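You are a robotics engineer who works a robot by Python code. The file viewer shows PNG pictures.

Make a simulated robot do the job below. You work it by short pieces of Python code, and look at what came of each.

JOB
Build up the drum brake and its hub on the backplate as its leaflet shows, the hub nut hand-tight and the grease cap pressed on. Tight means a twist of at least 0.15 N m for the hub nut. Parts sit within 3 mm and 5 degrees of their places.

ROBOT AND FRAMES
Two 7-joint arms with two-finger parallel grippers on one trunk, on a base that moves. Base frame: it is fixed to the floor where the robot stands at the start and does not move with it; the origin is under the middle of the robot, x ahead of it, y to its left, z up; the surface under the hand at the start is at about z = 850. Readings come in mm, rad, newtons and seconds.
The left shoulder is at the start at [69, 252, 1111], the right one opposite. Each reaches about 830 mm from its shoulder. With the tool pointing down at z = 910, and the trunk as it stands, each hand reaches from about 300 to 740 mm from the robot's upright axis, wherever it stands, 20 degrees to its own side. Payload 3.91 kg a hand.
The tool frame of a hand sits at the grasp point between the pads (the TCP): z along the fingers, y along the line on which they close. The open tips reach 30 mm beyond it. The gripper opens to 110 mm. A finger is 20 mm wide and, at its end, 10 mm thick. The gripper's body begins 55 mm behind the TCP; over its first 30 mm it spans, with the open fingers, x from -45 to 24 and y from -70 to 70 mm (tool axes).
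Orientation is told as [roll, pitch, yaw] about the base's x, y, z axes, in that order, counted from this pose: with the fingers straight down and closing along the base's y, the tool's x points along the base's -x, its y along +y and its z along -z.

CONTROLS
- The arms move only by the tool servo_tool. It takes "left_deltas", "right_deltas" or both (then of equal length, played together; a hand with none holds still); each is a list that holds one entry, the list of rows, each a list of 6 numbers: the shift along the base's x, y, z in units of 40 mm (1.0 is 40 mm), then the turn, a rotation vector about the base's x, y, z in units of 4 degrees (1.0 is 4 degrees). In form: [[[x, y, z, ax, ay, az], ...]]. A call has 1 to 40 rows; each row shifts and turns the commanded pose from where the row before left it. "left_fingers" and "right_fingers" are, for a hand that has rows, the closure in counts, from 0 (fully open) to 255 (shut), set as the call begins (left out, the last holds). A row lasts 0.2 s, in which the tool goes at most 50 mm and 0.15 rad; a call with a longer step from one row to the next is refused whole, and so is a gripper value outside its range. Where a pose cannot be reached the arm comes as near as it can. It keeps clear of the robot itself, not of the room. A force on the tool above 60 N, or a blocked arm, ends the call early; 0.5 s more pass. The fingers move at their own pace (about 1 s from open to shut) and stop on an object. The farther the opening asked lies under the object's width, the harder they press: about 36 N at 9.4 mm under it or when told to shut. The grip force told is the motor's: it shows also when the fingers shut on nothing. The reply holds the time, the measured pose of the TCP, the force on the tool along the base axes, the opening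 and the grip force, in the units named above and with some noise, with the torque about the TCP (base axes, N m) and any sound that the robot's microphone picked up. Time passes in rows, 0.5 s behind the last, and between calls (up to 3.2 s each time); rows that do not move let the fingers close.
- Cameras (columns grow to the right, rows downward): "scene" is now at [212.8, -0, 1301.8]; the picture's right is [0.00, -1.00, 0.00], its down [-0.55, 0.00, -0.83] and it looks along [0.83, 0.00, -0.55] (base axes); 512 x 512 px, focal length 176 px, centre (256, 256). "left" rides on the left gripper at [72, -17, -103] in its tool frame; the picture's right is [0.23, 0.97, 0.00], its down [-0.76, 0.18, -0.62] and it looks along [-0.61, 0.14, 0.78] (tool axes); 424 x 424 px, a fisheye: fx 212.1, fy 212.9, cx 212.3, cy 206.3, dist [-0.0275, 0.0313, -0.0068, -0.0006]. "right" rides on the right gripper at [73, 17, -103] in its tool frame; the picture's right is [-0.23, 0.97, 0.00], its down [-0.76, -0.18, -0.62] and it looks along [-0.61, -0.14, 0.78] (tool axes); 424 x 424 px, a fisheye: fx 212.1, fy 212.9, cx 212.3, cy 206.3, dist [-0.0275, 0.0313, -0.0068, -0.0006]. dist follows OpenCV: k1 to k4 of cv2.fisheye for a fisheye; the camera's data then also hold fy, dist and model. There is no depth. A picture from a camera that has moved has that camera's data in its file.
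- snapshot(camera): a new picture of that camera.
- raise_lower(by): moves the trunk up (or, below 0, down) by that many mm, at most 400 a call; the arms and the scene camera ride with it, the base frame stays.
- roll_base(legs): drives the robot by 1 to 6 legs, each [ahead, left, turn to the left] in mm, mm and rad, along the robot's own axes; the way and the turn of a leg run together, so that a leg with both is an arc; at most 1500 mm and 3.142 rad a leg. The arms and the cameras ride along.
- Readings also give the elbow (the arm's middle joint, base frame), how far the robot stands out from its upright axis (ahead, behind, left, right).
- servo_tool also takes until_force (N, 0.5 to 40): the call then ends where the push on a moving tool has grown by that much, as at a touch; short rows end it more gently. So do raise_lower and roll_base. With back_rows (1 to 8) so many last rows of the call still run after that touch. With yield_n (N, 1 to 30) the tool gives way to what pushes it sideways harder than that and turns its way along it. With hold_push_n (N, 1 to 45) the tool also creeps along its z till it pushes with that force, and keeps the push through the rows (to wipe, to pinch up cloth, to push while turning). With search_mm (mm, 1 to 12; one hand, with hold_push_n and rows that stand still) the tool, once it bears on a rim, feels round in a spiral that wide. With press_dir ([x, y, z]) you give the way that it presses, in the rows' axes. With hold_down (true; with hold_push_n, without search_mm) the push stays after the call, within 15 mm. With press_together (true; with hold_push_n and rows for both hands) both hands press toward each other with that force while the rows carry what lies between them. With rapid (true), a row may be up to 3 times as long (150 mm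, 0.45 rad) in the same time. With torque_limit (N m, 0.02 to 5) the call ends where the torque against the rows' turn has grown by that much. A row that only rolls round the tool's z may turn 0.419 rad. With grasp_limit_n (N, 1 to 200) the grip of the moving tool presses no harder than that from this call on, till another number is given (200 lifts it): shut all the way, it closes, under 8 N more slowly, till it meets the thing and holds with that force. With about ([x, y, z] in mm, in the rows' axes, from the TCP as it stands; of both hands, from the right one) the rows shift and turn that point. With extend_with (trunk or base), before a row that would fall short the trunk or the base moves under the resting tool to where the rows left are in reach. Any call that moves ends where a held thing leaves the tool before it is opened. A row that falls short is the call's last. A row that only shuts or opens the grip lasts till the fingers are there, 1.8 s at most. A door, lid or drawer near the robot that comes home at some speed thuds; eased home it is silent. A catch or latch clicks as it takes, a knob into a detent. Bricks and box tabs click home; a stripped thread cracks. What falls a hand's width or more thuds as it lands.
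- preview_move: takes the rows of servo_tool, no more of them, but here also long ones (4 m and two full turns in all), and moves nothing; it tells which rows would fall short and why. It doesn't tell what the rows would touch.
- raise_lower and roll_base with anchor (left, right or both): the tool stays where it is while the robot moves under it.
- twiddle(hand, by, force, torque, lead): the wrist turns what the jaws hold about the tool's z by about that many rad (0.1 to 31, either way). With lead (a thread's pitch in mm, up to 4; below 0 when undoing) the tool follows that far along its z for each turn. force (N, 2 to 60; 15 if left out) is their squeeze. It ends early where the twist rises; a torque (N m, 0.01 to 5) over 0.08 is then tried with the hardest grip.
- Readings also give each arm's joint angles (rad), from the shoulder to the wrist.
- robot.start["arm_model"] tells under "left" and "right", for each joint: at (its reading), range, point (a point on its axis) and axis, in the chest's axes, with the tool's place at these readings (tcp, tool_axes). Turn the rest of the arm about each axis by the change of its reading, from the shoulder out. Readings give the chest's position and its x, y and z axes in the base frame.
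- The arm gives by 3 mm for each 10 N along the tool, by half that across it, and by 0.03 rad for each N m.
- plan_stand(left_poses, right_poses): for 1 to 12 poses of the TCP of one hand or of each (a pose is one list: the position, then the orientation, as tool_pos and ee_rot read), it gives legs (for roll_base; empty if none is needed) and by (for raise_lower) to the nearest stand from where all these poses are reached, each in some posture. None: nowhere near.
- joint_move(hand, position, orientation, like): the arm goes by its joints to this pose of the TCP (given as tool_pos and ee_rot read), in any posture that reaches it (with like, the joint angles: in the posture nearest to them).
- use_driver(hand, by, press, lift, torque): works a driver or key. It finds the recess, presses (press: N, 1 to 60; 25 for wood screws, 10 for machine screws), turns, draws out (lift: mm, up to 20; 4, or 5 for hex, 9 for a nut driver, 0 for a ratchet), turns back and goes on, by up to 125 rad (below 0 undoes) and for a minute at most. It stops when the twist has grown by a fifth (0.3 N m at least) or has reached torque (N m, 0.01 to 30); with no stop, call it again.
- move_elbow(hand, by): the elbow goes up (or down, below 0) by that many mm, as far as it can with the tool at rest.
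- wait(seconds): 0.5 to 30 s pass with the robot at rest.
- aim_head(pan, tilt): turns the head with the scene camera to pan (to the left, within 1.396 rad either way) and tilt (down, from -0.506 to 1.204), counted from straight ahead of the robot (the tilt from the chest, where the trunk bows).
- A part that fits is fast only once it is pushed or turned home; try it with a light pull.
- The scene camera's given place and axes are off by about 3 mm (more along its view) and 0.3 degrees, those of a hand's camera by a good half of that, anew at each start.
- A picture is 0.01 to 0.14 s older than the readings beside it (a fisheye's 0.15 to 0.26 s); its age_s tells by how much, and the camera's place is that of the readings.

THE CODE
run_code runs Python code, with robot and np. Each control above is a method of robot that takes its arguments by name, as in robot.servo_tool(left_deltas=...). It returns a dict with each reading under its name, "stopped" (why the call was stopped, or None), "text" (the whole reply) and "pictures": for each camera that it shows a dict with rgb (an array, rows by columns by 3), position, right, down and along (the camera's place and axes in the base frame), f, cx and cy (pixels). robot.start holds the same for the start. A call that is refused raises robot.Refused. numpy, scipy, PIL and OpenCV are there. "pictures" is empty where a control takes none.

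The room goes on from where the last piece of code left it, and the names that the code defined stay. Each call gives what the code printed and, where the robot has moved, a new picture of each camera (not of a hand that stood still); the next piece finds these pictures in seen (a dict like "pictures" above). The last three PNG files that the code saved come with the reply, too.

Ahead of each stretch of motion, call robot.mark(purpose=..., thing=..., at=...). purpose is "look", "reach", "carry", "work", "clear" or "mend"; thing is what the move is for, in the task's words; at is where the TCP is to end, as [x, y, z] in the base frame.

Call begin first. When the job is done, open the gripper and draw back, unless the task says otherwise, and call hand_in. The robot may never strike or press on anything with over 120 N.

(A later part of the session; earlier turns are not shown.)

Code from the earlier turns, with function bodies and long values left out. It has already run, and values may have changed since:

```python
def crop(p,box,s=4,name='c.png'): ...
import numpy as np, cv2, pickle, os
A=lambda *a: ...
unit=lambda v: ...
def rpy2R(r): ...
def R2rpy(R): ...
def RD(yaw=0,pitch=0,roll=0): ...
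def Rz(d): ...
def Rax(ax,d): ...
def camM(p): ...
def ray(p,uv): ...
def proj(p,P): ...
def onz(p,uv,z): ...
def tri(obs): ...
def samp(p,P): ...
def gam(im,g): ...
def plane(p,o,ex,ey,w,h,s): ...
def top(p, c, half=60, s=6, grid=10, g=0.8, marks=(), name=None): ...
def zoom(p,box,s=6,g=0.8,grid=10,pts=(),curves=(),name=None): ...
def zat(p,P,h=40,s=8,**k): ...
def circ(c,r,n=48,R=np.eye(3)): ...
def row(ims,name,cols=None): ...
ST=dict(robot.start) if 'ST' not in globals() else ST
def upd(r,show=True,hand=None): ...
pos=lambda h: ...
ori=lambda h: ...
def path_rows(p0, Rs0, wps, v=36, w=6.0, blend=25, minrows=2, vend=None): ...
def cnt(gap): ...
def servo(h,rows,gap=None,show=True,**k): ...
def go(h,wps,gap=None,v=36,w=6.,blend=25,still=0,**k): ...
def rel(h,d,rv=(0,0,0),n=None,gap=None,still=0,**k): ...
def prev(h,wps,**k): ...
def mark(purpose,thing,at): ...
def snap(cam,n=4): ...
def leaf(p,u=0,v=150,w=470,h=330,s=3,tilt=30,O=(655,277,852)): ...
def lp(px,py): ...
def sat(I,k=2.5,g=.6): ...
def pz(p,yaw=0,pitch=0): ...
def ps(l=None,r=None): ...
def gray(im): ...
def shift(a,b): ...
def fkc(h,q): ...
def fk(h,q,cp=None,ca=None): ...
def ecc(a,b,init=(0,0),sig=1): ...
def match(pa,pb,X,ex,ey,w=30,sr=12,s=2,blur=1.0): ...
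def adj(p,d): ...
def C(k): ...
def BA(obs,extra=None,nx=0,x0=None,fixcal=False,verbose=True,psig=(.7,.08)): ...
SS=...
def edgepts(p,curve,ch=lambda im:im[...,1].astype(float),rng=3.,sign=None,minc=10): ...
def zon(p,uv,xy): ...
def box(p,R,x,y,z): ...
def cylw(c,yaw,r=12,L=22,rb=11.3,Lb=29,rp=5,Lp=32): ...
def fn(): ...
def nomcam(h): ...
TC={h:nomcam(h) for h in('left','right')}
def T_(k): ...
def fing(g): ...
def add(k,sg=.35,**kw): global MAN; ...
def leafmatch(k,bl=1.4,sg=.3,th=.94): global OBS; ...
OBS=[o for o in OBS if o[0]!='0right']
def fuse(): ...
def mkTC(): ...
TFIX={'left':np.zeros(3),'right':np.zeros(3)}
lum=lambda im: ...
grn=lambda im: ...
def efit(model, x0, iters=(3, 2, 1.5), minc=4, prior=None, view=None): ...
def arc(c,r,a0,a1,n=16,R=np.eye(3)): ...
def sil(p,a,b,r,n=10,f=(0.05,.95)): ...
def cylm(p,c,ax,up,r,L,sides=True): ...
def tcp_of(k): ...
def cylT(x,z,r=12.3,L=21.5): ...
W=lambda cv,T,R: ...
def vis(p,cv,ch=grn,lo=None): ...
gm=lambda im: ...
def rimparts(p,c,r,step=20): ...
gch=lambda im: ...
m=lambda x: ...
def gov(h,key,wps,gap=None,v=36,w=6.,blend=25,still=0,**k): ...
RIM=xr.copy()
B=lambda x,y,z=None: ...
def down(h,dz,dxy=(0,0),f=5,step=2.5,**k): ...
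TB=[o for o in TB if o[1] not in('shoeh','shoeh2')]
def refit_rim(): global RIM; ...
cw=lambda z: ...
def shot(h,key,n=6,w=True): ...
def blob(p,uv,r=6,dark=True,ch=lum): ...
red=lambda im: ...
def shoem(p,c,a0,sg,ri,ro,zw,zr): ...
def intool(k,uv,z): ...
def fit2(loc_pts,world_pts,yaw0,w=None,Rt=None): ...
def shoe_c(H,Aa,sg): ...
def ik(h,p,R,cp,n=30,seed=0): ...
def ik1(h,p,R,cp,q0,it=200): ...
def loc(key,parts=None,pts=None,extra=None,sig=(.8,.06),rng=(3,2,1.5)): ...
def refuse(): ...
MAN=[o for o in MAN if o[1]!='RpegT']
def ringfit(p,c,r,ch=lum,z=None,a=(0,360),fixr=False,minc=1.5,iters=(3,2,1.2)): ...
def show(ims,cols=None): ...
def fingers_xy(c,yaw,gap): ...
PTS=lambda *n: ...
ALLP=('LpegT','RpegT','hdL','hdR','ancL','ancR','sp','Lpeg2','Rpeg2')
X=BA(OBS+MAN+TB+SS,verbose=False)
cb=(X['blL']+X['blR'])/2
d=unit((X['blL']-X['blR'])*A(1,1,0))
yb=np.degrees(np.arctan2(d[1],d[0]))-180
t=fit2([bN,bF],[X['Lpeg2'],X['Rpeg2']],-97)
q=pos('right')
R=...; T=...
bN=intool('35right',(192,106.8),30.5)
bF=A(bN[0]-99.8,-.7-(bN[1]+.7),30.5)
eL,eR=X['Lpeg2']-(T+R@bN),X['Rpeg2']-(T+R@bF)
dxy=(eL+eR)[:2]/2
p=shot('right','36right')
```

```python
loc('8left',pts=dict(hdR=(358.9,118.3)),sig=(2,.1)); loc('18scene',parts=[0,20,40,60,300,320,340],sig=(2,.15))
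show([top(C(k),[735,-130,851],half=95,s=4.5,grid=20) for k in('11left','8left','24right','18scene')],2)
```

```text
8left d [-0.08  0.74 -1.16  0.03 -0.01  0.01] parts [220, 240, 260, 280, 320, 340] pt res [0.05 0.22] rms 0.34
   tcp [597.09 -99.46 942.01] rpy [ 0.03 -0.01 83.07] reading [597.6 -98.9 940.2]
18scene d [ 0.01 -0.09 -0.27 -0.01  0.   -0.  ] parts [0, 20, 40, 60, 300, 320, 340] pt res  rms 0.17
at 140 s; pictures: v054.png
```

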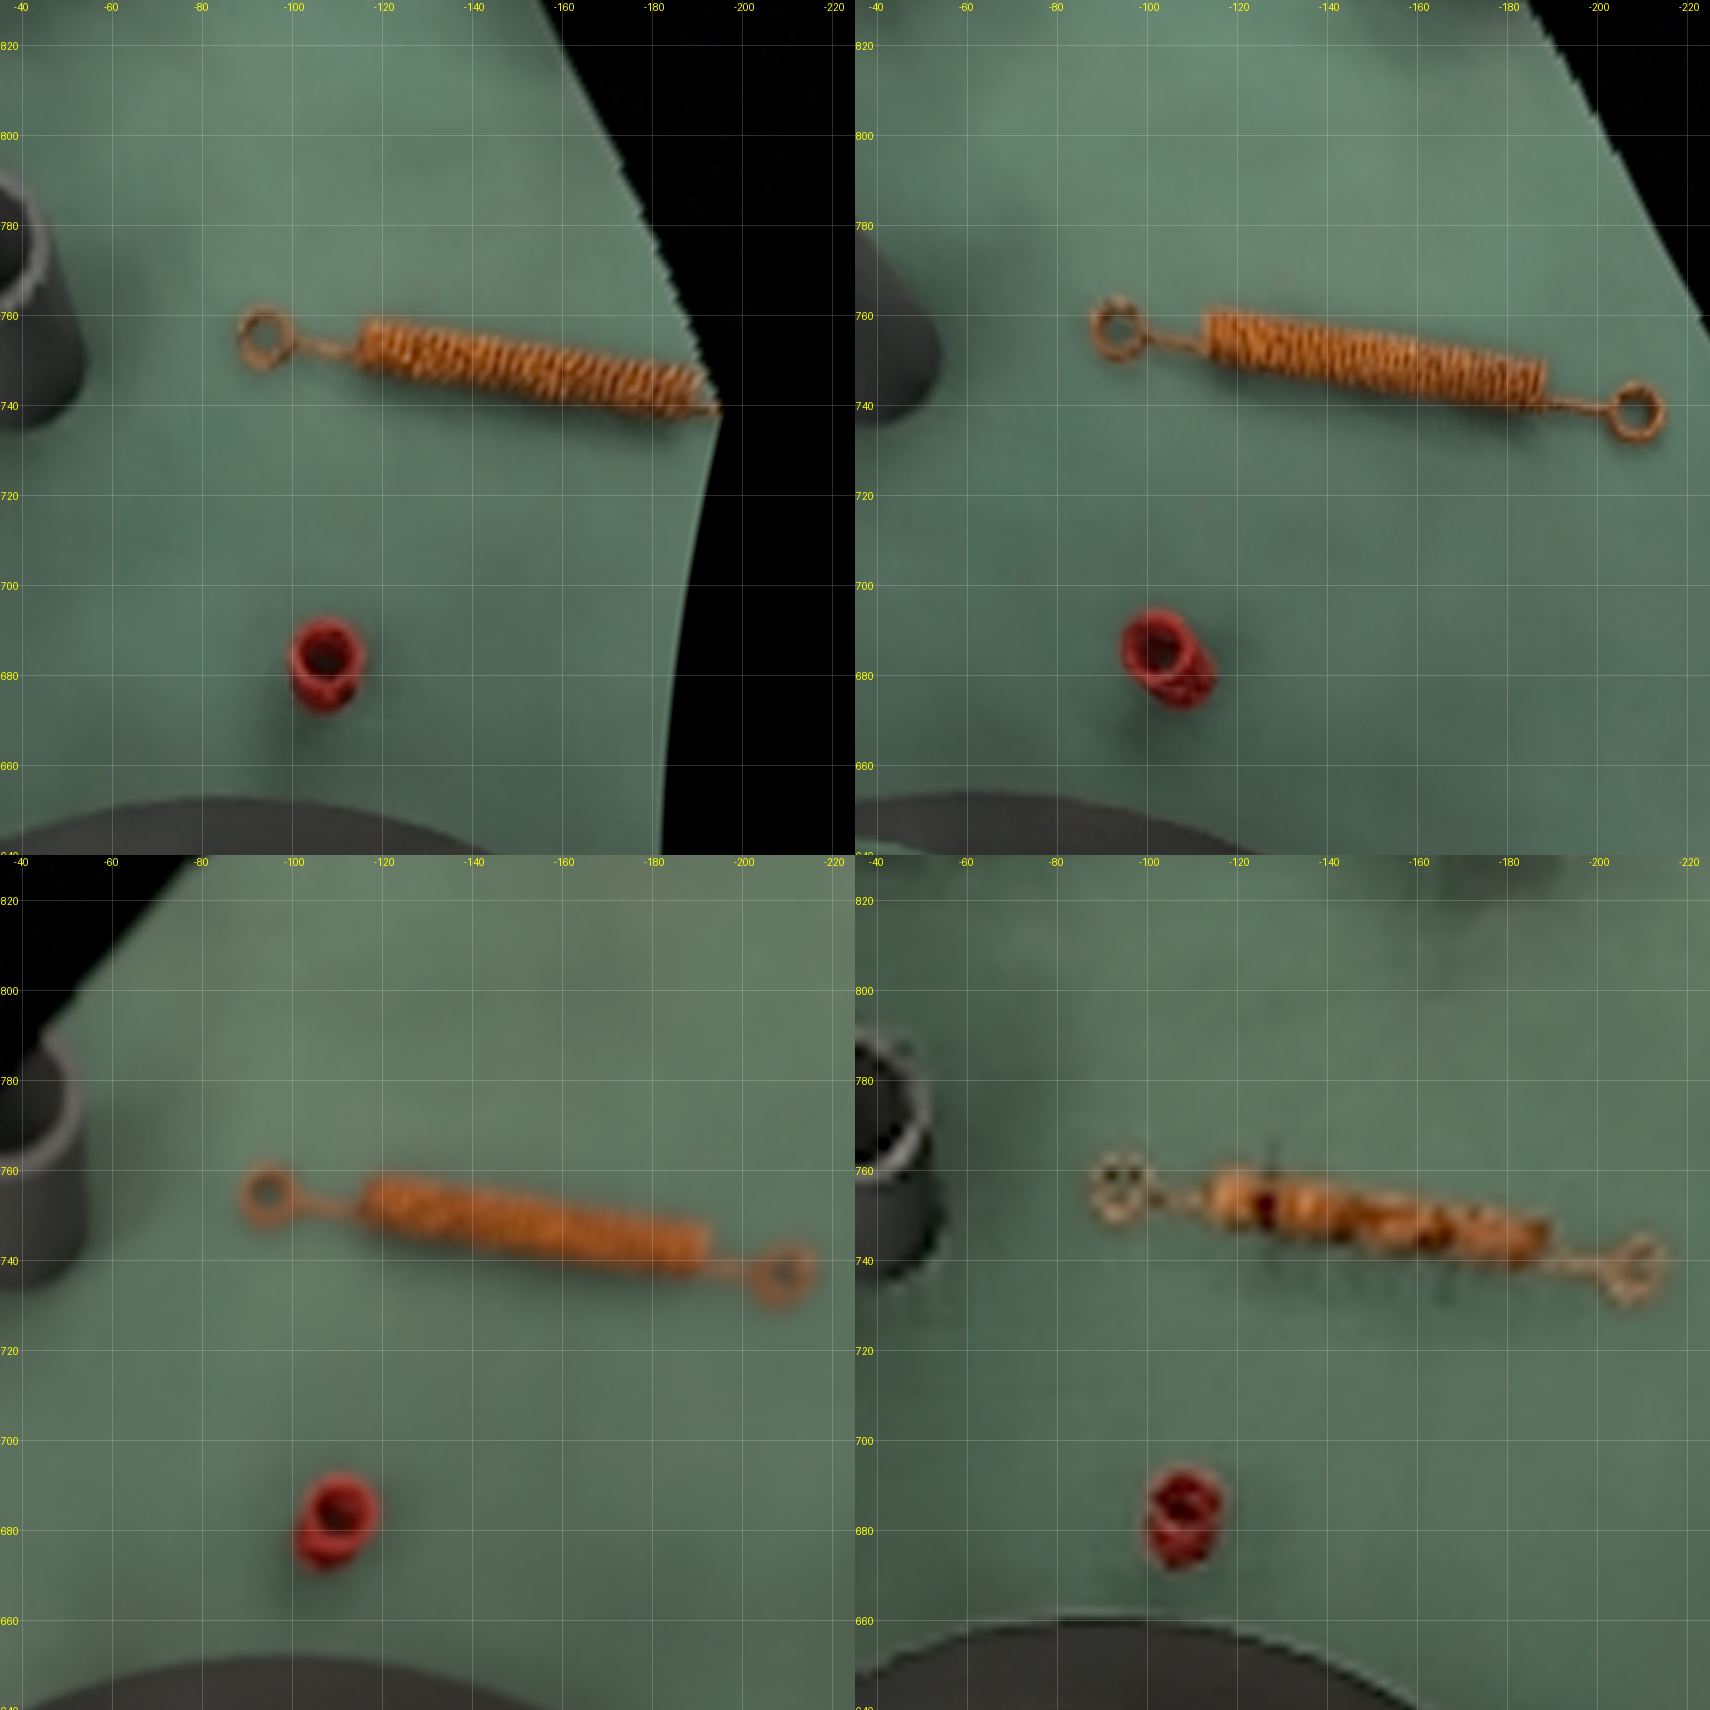

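```python
co=A(746.6,-151.3,851); yo=-98.8
q=pos('right')
wp=[(q+A(0,0,60),None),([560,-150,1040],None),([co[0]-15,co[1],975],RD(yo)),([co[0],co[1],915],None)]
r=prev('right',wp+[([co[0],co[1],880],None)])
if 'every row' in r['text']:
    mark('clear','lower return spring',q+A(0,0,60))
    rel('right',[0,0,.5],n=2,gap=14.5)
    mark('reach','upper return spring',[co[0],co[1],915])
    r1=path_rows(pos('right'),ori('right'),wp,blend=18)
    servo('right',r1[:4],show=False); servo('right',r1[4:],gap=28)
    p=shot('right','37right'); shot('scene','37scene',w=False)
    show([zoom(p,(150,60,270,220),6,g=.7,pts=[[755.5,-94,851],[737.8,-208.6,851]]),zoom(C('37scene'),(250,295,360,400),9)])
```

```text
every row is in reach
right pos [479.4 -85.6 951.9] rpy [  0.34  -0.11 -97.29] F [ 0.9 -1.3 -0.2] T [ 0.    0.   -0.03] gap 14.4 gf 0.1
   t=141.2 stopped: None ["right joints allow a turn about the tool's z of: [2.967, -2.967]"]
right pos [ 747.6 -150.6  914.2] rpy [ -0.11   0.11 -98.95] F [0.1 1.1 0. ] T [ 0.03 -0.01  0.02] gap 28.6 gf 0.1
   t=144.8 stopped: None ["right joints allow a turn about the tool's z of: [3.84, -2.094]"]
at 145 s; pictures: scene, right, v055.png
```

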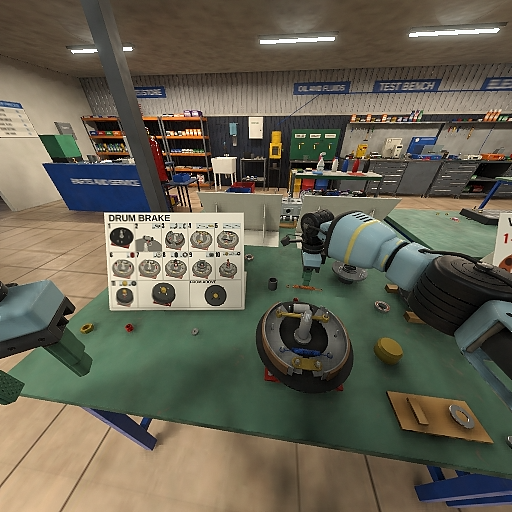

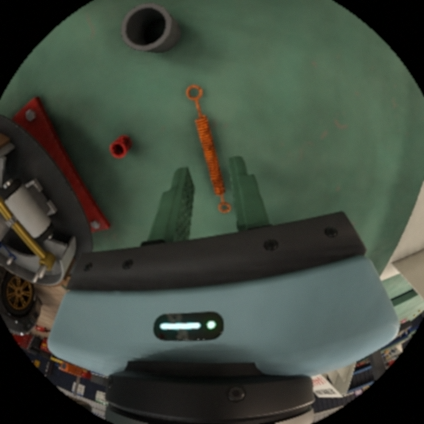

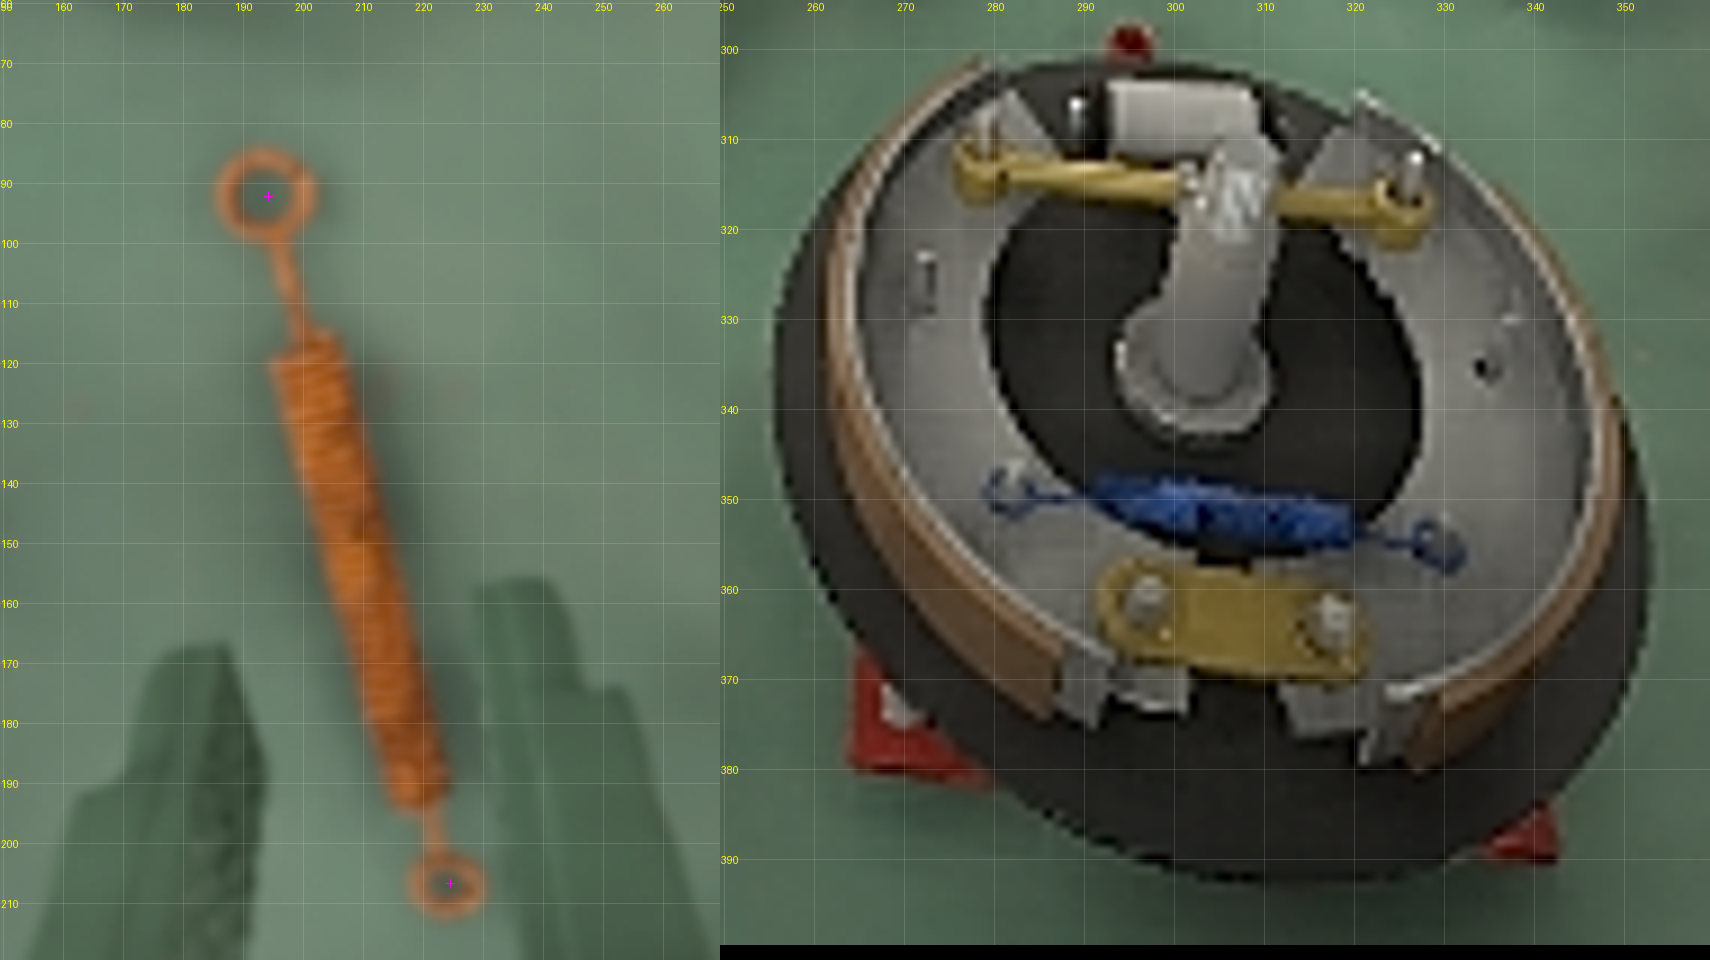

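```python
p=C('37right'); oL,oR=onz(p,(193.7,91.8),850.5),onz(p,(224,206.8),850.5); print(oL,oR,np.linalg.norm(oL-oR),tcp_of('37right')[0])
co=(oL+oR)/2; d=unit(oL-oR); yo=np.degrees(np.arctan2(d[1],d[0]))-180; print(co,yo)
gov('right','37right',[([co[0]+.6,co[1],881.6],RD(yo))],v=14)
rel('right',[0,0,0],n=1,gap=0)
p=shot('right','38right')
org=lambda im:im[...,0].astype(float)-im[...,1]
e0=intool('38right',(187.5,97),30.8); oN,rr=ringfit(T_('38right'),e0,4.3,org); print(oN,rr)
oF=A(oN[0]-115.5,-.7-(oN[1]+.7),30.8)
t=fit2([oN,oF],[X['LpegT'],X['RpegT']],-97)
assert abs(oN[0]-58)<3 and abs(oN[1])<2.5 and 7<ST['right_finger_gap']<10
mark('carry','upper return spring',[t[0],t[1],983])
q=pos('right')
go('right',[(q+A(-15,0,110),None),([t[0]+25,t[1],1000],RD(t[2])),([t[0],t[1],983],None)],blend=22,v=30)
p=shot('right','39right'); shot('scene','39scene',w=False)
show([zoom(T_('38right'),(165,75,245,235),5,g=.7,curves=[circ(oN,rr)]),zoom(p,(50,30,270,230),5,g=.7,pts=PTS(*ALLP),curves=[circ(RIM[:3],RIM[3],90)])])
```

```text
[755.13 -93.52 850.5 ] [ 737.03 -208.85  850.5 ] 116.73980773077784 [ 747.13 -149.8   914.22]
[ 746.08 -151.18  850.5 ] -98.91928039772709
right pos [ 747.3 -152.2  883.6] rpy [ -0.23   0.11 -98.95] F [-1.   0.   0.7] T [0.01 0.03 0.  ] gap 28.6 gf 0.1
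   t=146.7 stopped: None ["right joints allow a turn about the tool's z of: [3.84, -2.094]"]
right pos [ 747.2 -152.4  883.4] rpy [  0.    -0.23 -98.89] F [-0.2  0.5  1.4] T [-0.01 -0.02 -0.01] gap 8.4 gf 35.7
   t=147.3 stopped: None ["right joints allow a turn about the tool's z of: [3.84, -2.094]"]
fit [58.25 -0.67  3.73] rms 0.07 n [40]
[58.25 -0.67 30.8 ] 3.7263229630091548
pose [570.96 -95.79 -97.06] res [ 0.02  0.14 -0.02 -0.14]
right pos [570.6 -94.9 982. ] rpy [  0.     0.11 -96.72] F [-0.6 -0.9 -0.5] T [-0.03 -0.02 -0.01] gap 8.4 gf 35.8
   t=150.6 stopped: None ["right joints allow a turn about the tool's z of: [3.142, -2.793]"]
at 151 s; pictures: scene, right, v056.png
```

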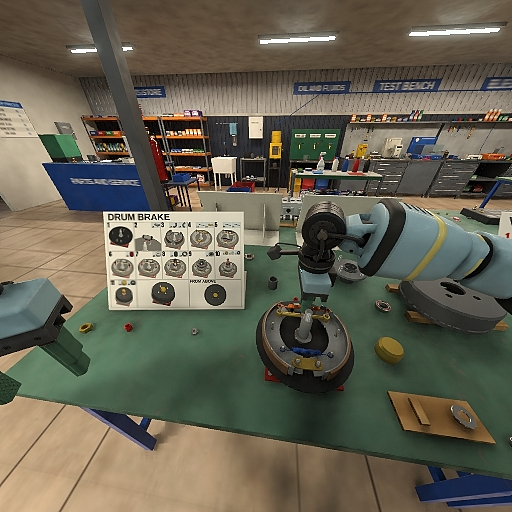

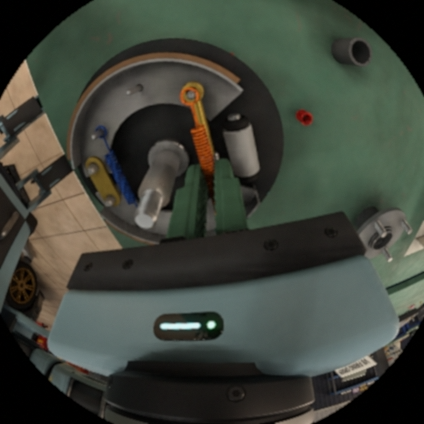

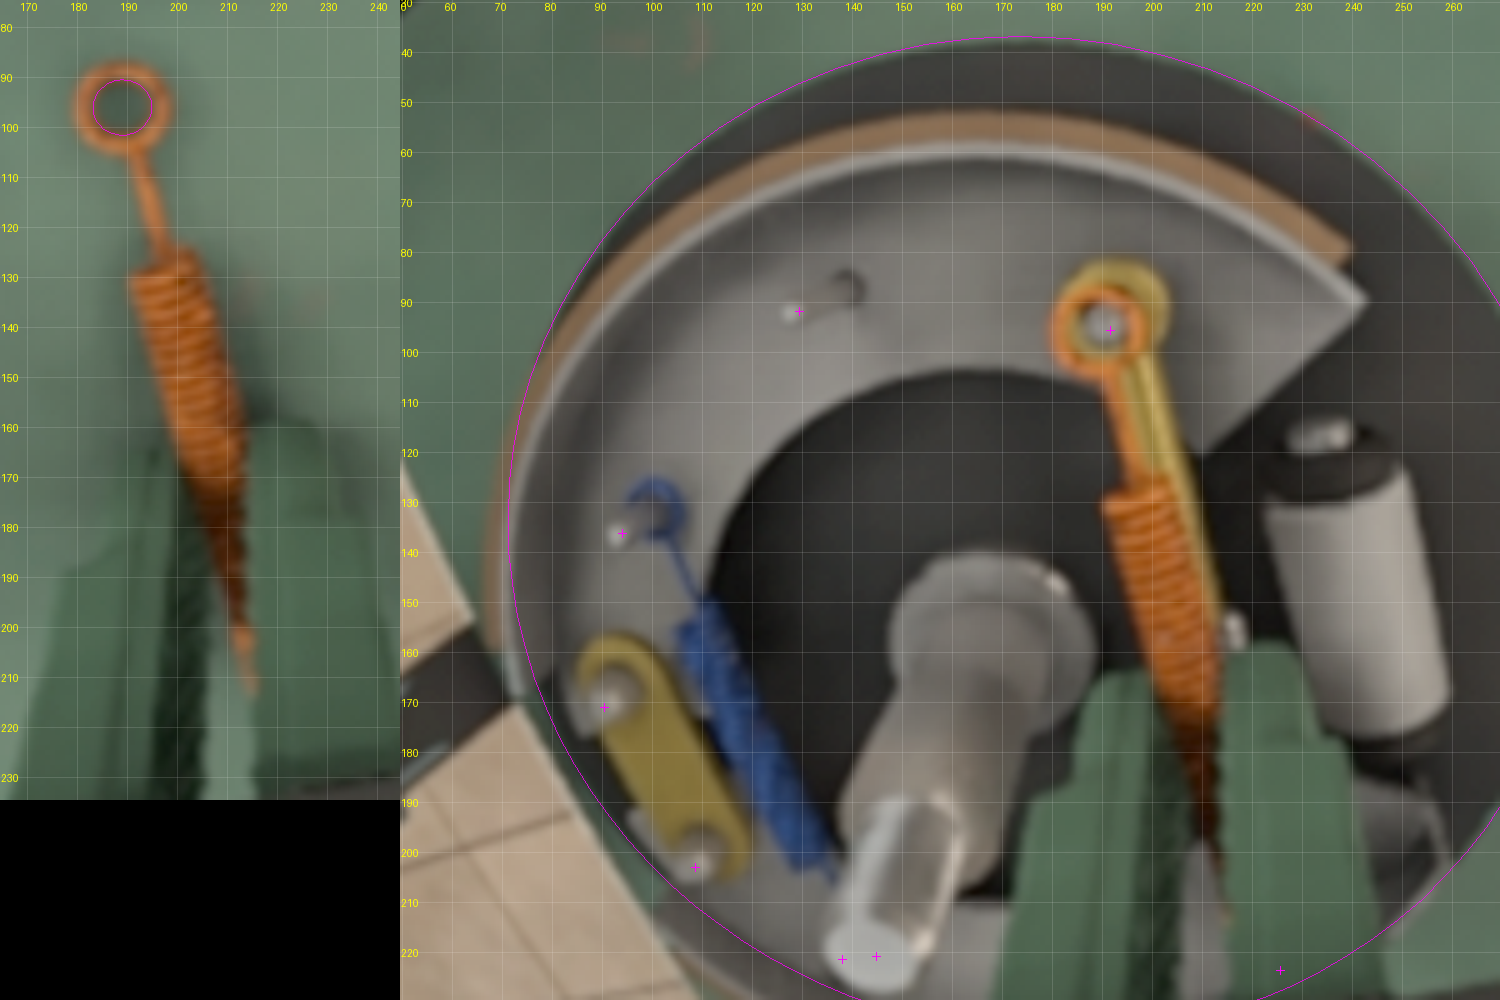

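```python
T,R=loc('39right',[20,40,80,100,120],dict(hdL=(128,91.9),LpegT=(190.5,95.1),Lpeg2=(93.3,136.4),sp=(143.7,220.7),ancR=(107.8,203)),sig=(1.2,.06))
eL,eR=X['LpegT']-(T+R@oN),X['RpegT']-(T+R@oF); print(eL,eR)
dxy=(eL+eR)[:2]/2; dyaw=np.degrees(-(eL-eR)[0]/115); print(dxy,dyaw)
assert np.linalg.norm(dxy)<3 and abs(dyaw)<1.2
mark('carry','upper return spring',[t[0],t[1],961])
n=13; rows=[[0,0,-2/40,0,0,0] for _ in range(n)]; rows[0]=[float(dxy[0]/40),float(dxy[1]/40),-1/40,0,0,float(dyaw/4)]
servo('right',rows,until_force=3)
p=shot('right','40right'); shot('scene','40scene',w=False)
show([zoom(p,(160,70,260,240),6,g=.7),zoom(C('40scene'),(265,290,345,360),11)])
```

```text
39right d [ 0.95  0.2  -0.74  0.05 -0.04 -0.02] parts [20, 40, 80, 100, 120] pt res [ 0.68  0.42  0.03  1.08  0.43  0.1   0.22 -0.18  0.43 -0.01] rms 0.81
   tcp [571.1  -95.07 982.42] rpy [ -0.11   0.18 -96.81] reading [570.7 -95.1 981.9]
[ 0.14 -0.98 -5.12] [-0.33 -0.65 -5.46]
[-0.09 -0.82] -0.23407419119839942
right pos [571.6 -96.6 964.9] rpy [ -0.11   0.17 -97.35] F [-0.3  0.   0.2] T [-0.06 -0.01  0.  ] gap 8.4 gf 35.6
   t=153.8 stopped: stopped in row 11 (right hand): the force on the tool changed by as much as was asked; the commanded pose now lies on the row's line, as far along as the tool got ["right joints allow a turn about the tool's z of: [3.142, -2.793]", "stopped in row 11 (right hand): the force on the tool changed by as much as was asked; the commanded pose now lies on the row's line, as far along as the tool got"]
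at 154 s; pictures: scene, right, v057.png
```

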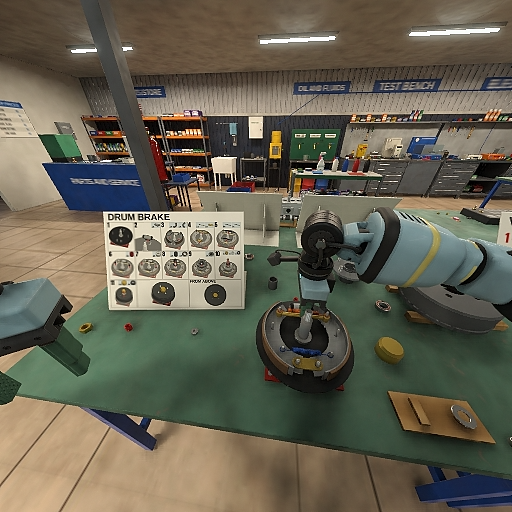

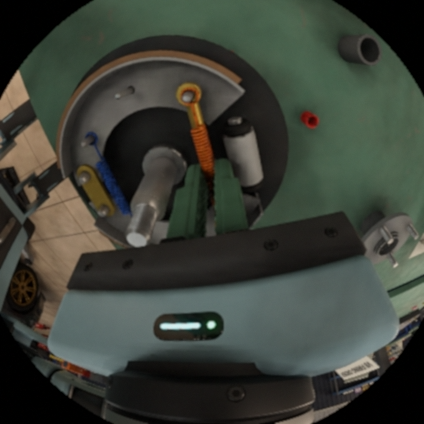

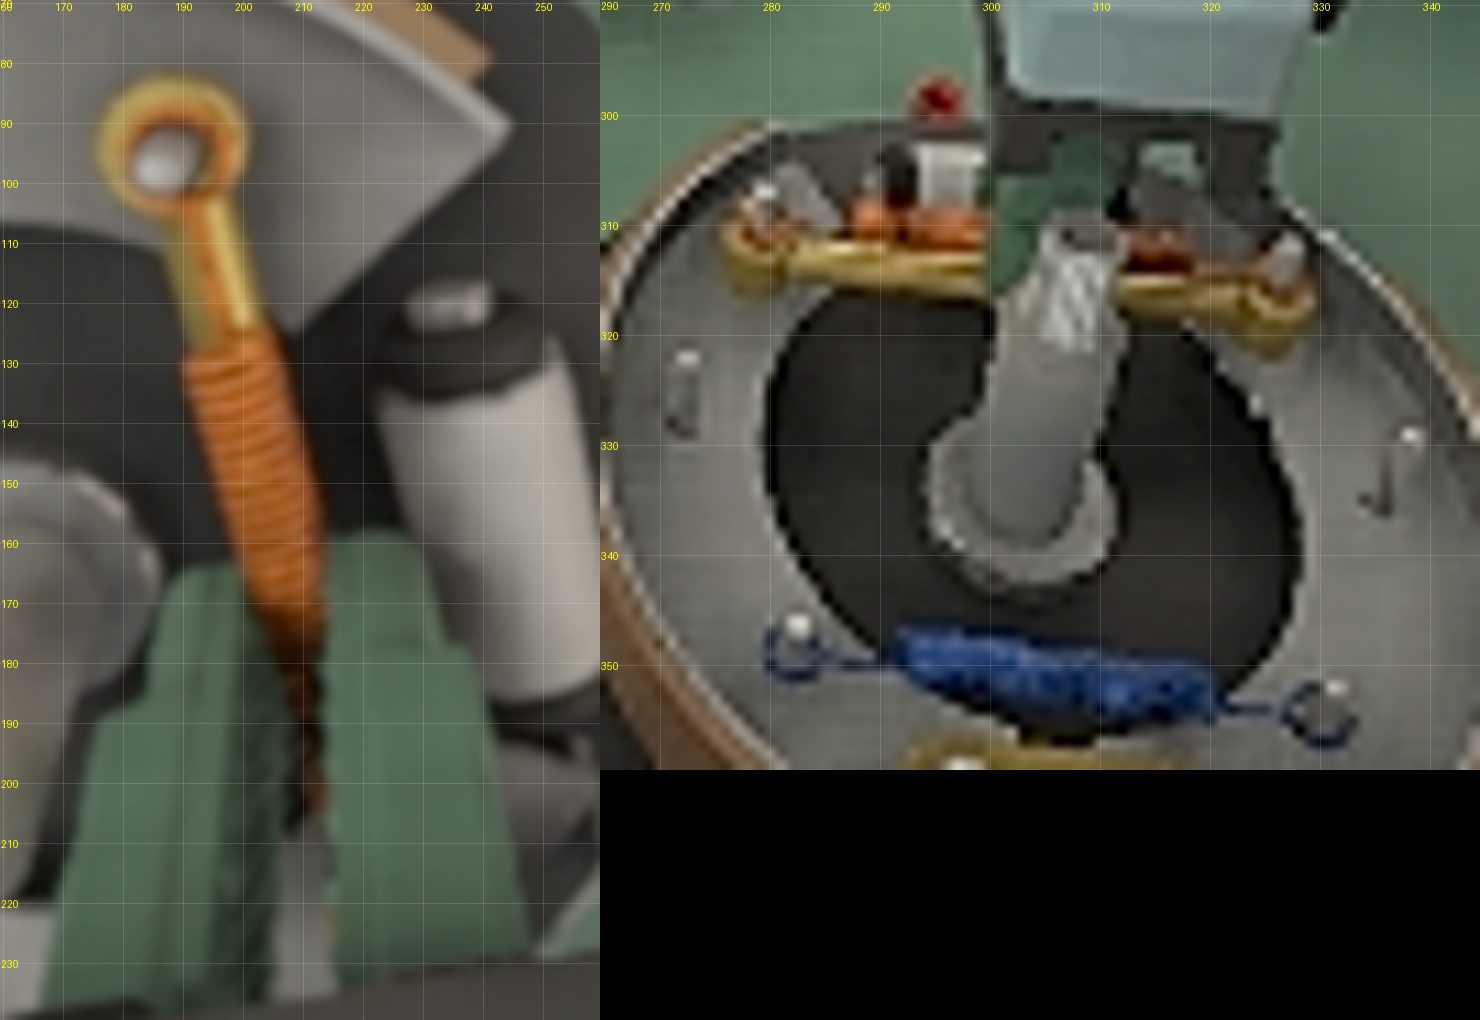

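```python
mark('clear','upper return spring',[571,-96,1010])
rel('right',[0,0,0],n=2,gap=14)
q=pos('right'); rs1=A(679.5,-107.5,850)
mark('reach','hold-down spring',[rs1[0],rs1[1],915])
wp=[(q+A(0,0,42),None),([rs1[0],rs1[1],990],RD(-97)),([rs1[0],rs1[1],915],None)]
r1=path_rows(q,ori('right'),wp,blend=18,v=30)
servo('right',r1[:3],show=False); servo('right',r1[3:],gap=30)
p=shot('right','41right'); shot('scene','41scene',w=False)
show([zat(p,rs1+A(0,0,8),25,14,g=.7,curves=[circ(rs1,7.5),circ(rs1+A(0,0,14),7.5)],grid=5),zoom(C('41scene'),(250,290,360,400),8)])
```

```text
right pos [571.1 -96.5 964.9] rpy [ -0.11   0.06 -97.52] F [ 1.1  0.  -0.7] T [ 0.03  0.02 -0.01] gap 13.5 gf 0.1
   t=155.0 stopped: None ["right joints allow a turn about the tool's z of: [3.142, -2.793]"]
right pos [ 678.8 -107.6  915. ] rpy [  0.     0.11 -96.89] F [-0.5 -0.1 -0.6] T [0.   0.01 0.01] gap 30.4 gf 0.0
   t=157.8 stopped: None ["right joints allow a turn about the tool's z of: [3.491, -2.269]"]
at 158 s; pictures: scene, right, v058.png
```

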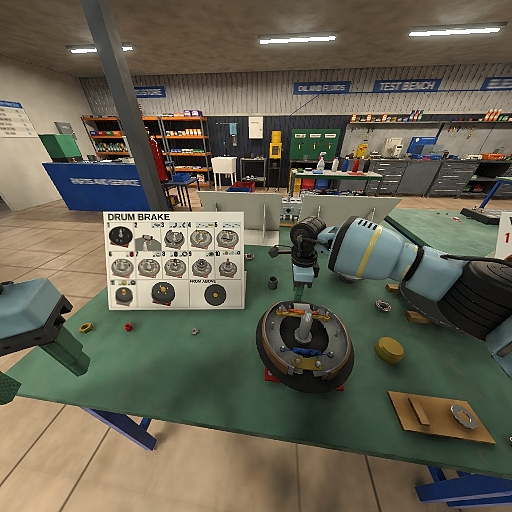

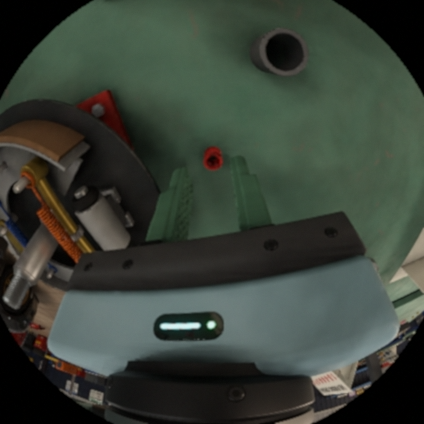

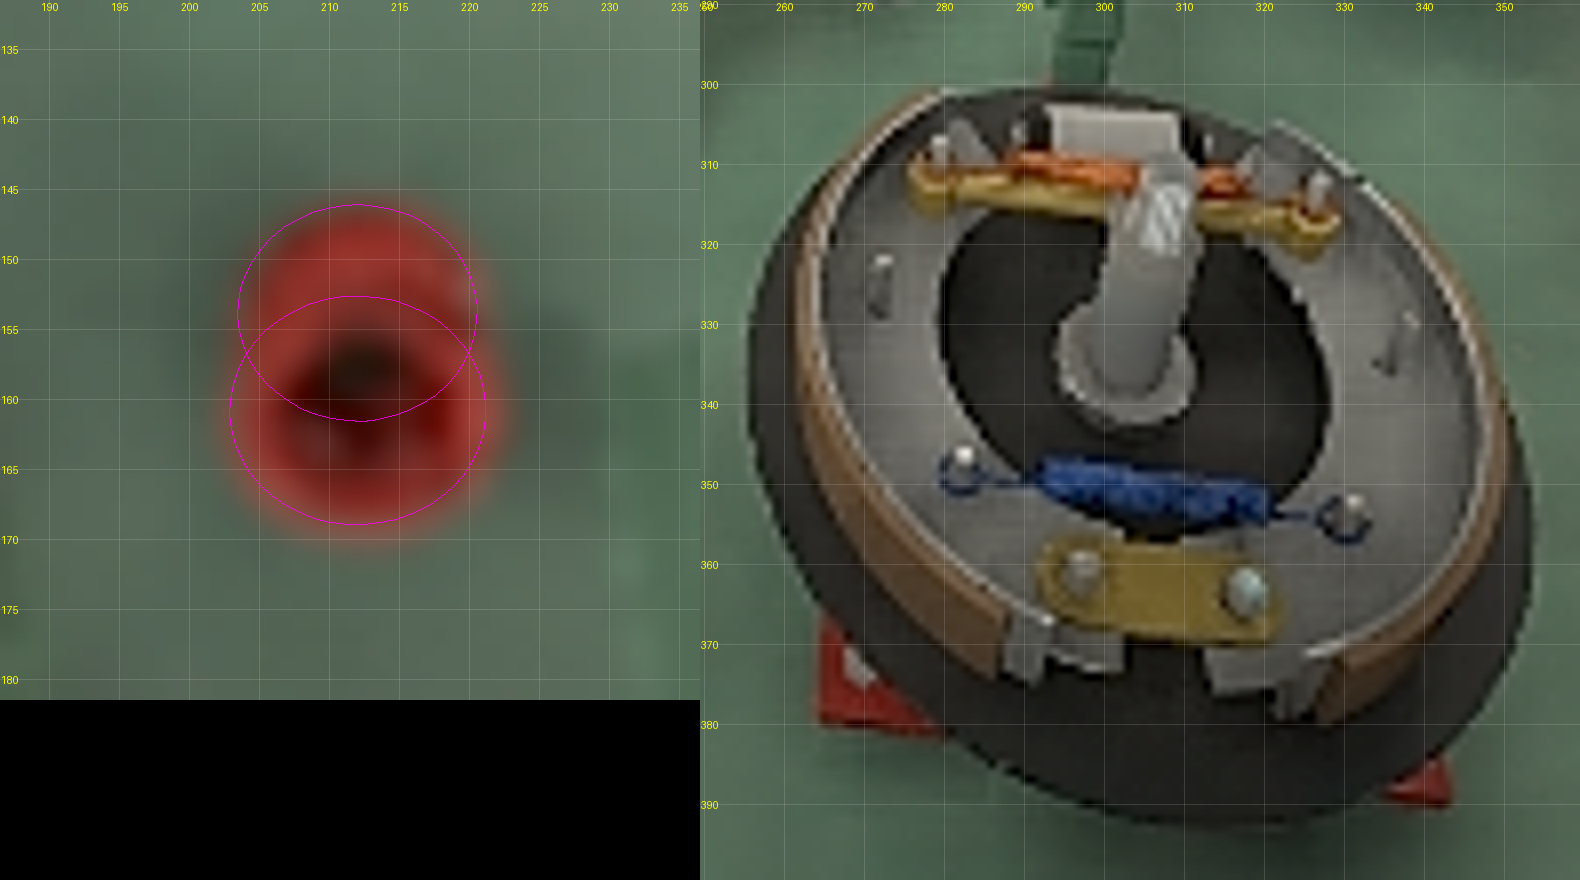

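```python
TFIX['right']=A(0,.7,0); mkTC()
gov('right','41right',[([rs1[0]+.2,rs1[1],883.5],RD(-97))],v=14)
rel('right',[0,0,0],n=1,gap=0)
assert 11<ST['right_finger_gap']<17
hd=X['hdR']
mark('carry','hold-down spring',[hd[0],hd[1],979])
q=pos('right')
go('right',[(q+A(0,0,112),None),([hd[0]+20,hd[1]+5,997],None),([hd[0],hd[1],979],RD(-97))],blend=22,v=30)
p=shot('right','42right'); shot('scene','42scene',w=False)
show([zat(T_('42right'),[0,0,26],25,12,g=.7,curves=[circ([0,0,33.5],7.7),circ([0,0,18.5],7.7)],grid=5),zoom(p,(80,30,300,230),5,g=.7,pts=PTS(*ALLP),curves=[circ(RIM[:3],RIM[3],90)])])
```

```text
right pos [ 679.9 -108.9  884.7] rpy [  0.     0.11 -96.89] F [ 0.6  0.3 -0.2] T [ 0.03  0.   -0.01] gap 30.4 gf 0.0
   t=159.4 stopped: None ["right joints allow a turn about the tool's z of: [3.491, -2.269]"]
right pos [ 679.8 -109.   884.7] rpy [  0.     0.11 -96.89] F [ 0.5  0.3 -0.7] T [ 0.01 -0.01  0.01] gap 14.3 gf 36.2
   t=160.0 stopped: None ["right joints allow a turn about the tool's z of: [3.491, -2.269]"]
right pos [ 520.2 -162.8  977.7] rpy [  0.     0.11 -96.89] F [ 0.9  0.3 -0.3] T [-0.05 -0.04 -0.03] gap 14.2 gf 35.9
   t=162.9 stopped: None ["right joints allow a turn about the tool's z of: [3.142, -2.793]"]
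at 163 s; pictures: scene, right, v059.png
```

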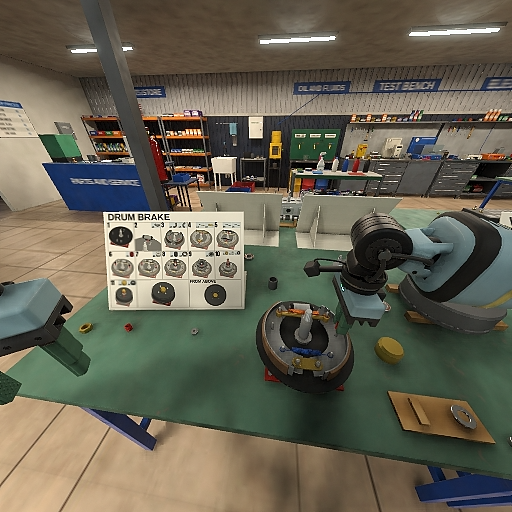

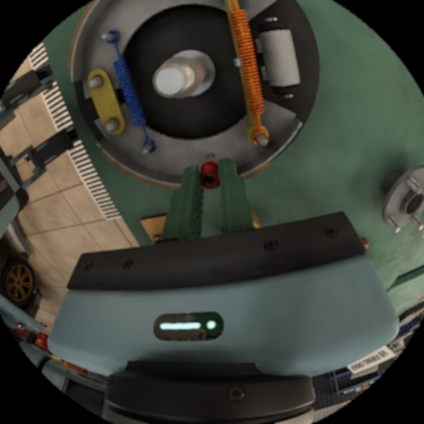

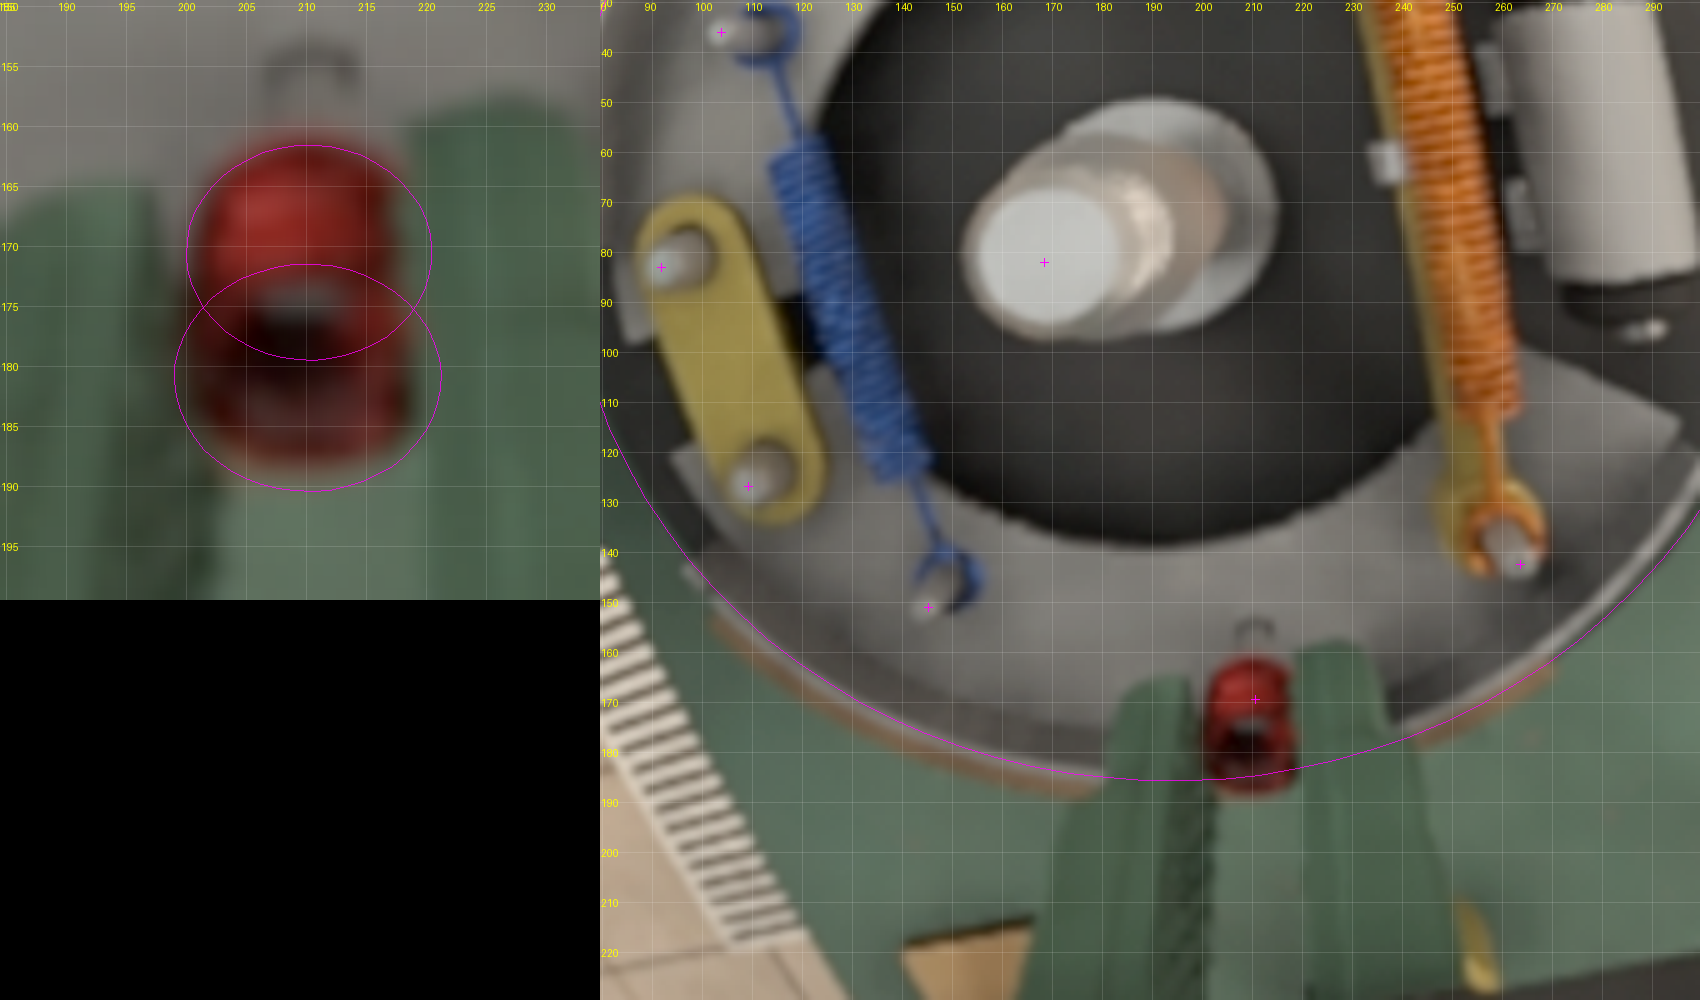

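```python
pp=dict(sp=(169.2,80.7),Rpeg2=(144.6,151),RpegT=(263.2,142.2),ancR=(108.7,126.3),ancL=(91.3,82.8),Lpeg2=(103.3,36))
T,R=loc('42right',[],pp,sig=(1.2,.06)); add('42right',.4,**pp)
e=X['hdR']-(T+R@A(.6,-.3,34)); print(e); assert np.linalg.norm(e[:2])<3
mark('carry','hold-down spring',[hd[0],hd[1],951])
down('right',32,e[:2],f=3,step=2.5)
print('expected z',917+34)
if abs(pos('right')[2]-951)<3.5:
    mark('clear','hold-down spring',[hd[0],hd[1],1000])
    rel('right',[0,0,0],n=2,gap=21)
p=shot('right','43right'); shot('scene','43scene',w=False)
show([zat(T_('43right'),[0,0,26],35,10,g=.7,grid=5)])
```

```text
42right d [0.1  0.13 0.45 0.02 0.04 0.01] parts [] pt res [-1.43  0.52  0.29 -0.17  0.22 -0.16  0.11  0.26  0.12 -0.19  0.03 -0.35] rms 1.13
   tcp [ 519.43 -162.6   978.4 ] rpy [  0.05   0.06 -96.86] reading [ 520.4 -162.9  977.8]
[-0.15 -1.6  -3.79]
right pos [ 519.5 -163.6  952. ] rpy [  0.     0.11 -96.89] F [-0.8  0.6 -0.9] T [0.01 0.   0.05] gap 14.2 gf 35.8
   t=166.5 stopped: stopped in row 13 (right hand): the force on the tool changed by as much as was asked; the commanded pose now lies on the row's line, as far along as the tool got ["right joints allow a turn about the tool's z of: [3.142, -2.793]", "stopped in row 13 (right hand): the force on the tool changed by as much as was asked; the commanded pose now lies on the row's line, as far along as the tool got"]
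expected z 951
right pos [ 519.5 -163.4  952. ] rpy [  0.    -0.4  -96.77] F [ 0.3 -0.4 -1.1] T [ 0.01 -0.01  0.02] gap 21.0 gf 0.0
   t=167.2 stopped: None ["right joints allow a turn about the tool's z of: [3.142, -2.793]"]
at 168 s; pictures: scene, right, v060.png
```

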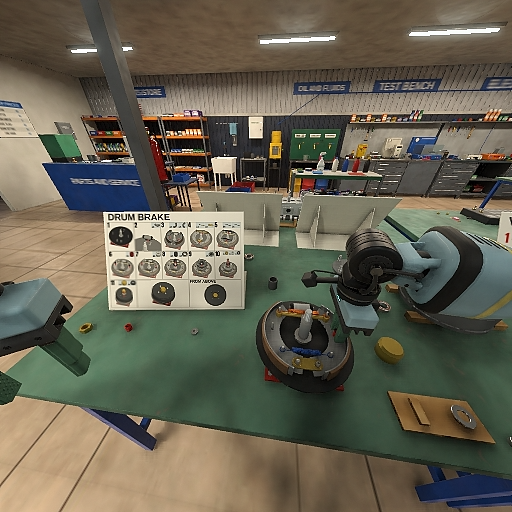

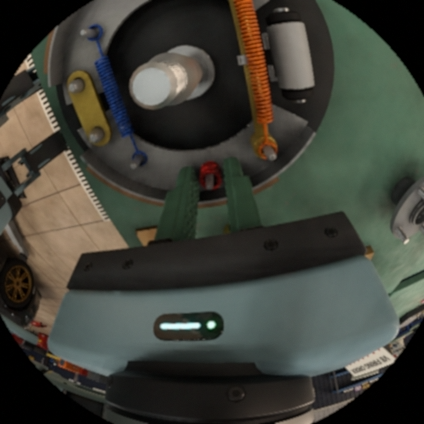

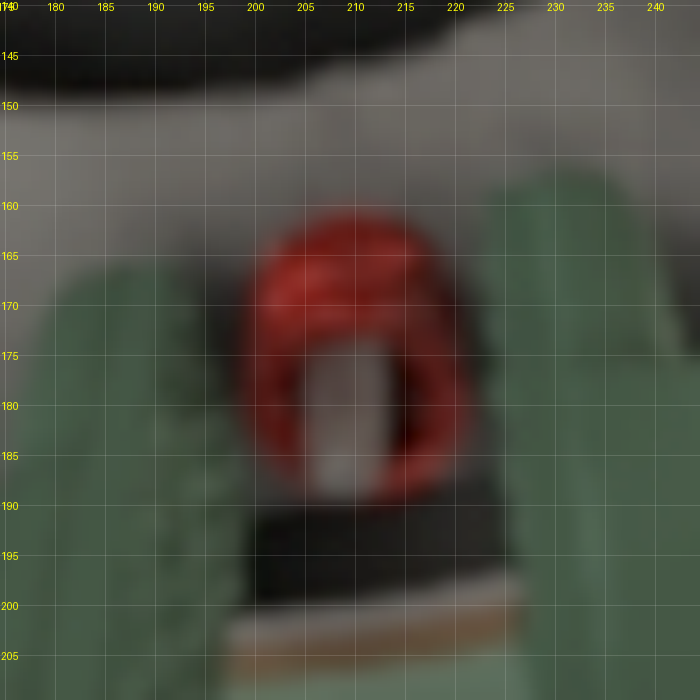

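```python
rs2=onz(C('3left'),(124.5,170),857); print(rs2,onz(C('12left'),(121.3,101.3),857),onz(C('3left'),(199,232),862))
shot('left','43left',w=False)
cl=onz(C('12left'),(121.3,101.3),857)
show([zat(C('3left'),rs2,20,12,grid=5,curves=[circ(rs2+A(0,0,dz),7.7) for dz in(-7,7)]),zat(C('4left'),rs2,20,12,grid=5,curves=[circ(rs2+A(0,0,dz),7.7) for dz in(-7,7)]),zat(C('12left'),cl,20,12,grid=5,curves=[circ(cl,10)]),zat(C('13left'),cl,20,12,grid=5,curves=[circ(cl,10)]),
zat(C('34right'),X['cupR'],20,12,grid=5,g=.6,curves=[circ(X['cupR'],10)]),zat(C('23right'),X['cupR'],20,12,grid=5,g=.6,curves=[circ(X['cupR'],10)]),zat(C('43left'),rs2,20,12,grid=5,curves=[circ(rs2+A(0,0,dz),7.7) for dz in(-7,7)]),zat(C('6scene'),cl,10,24,grid=5,curves=[circ(cl,10)])],4)
```

```text
[582.63 379.1  857.  ] [571.24 192.12 857.  ] [579.77 496.2  862.  ]
at 168 s; pictures: v061.png
```

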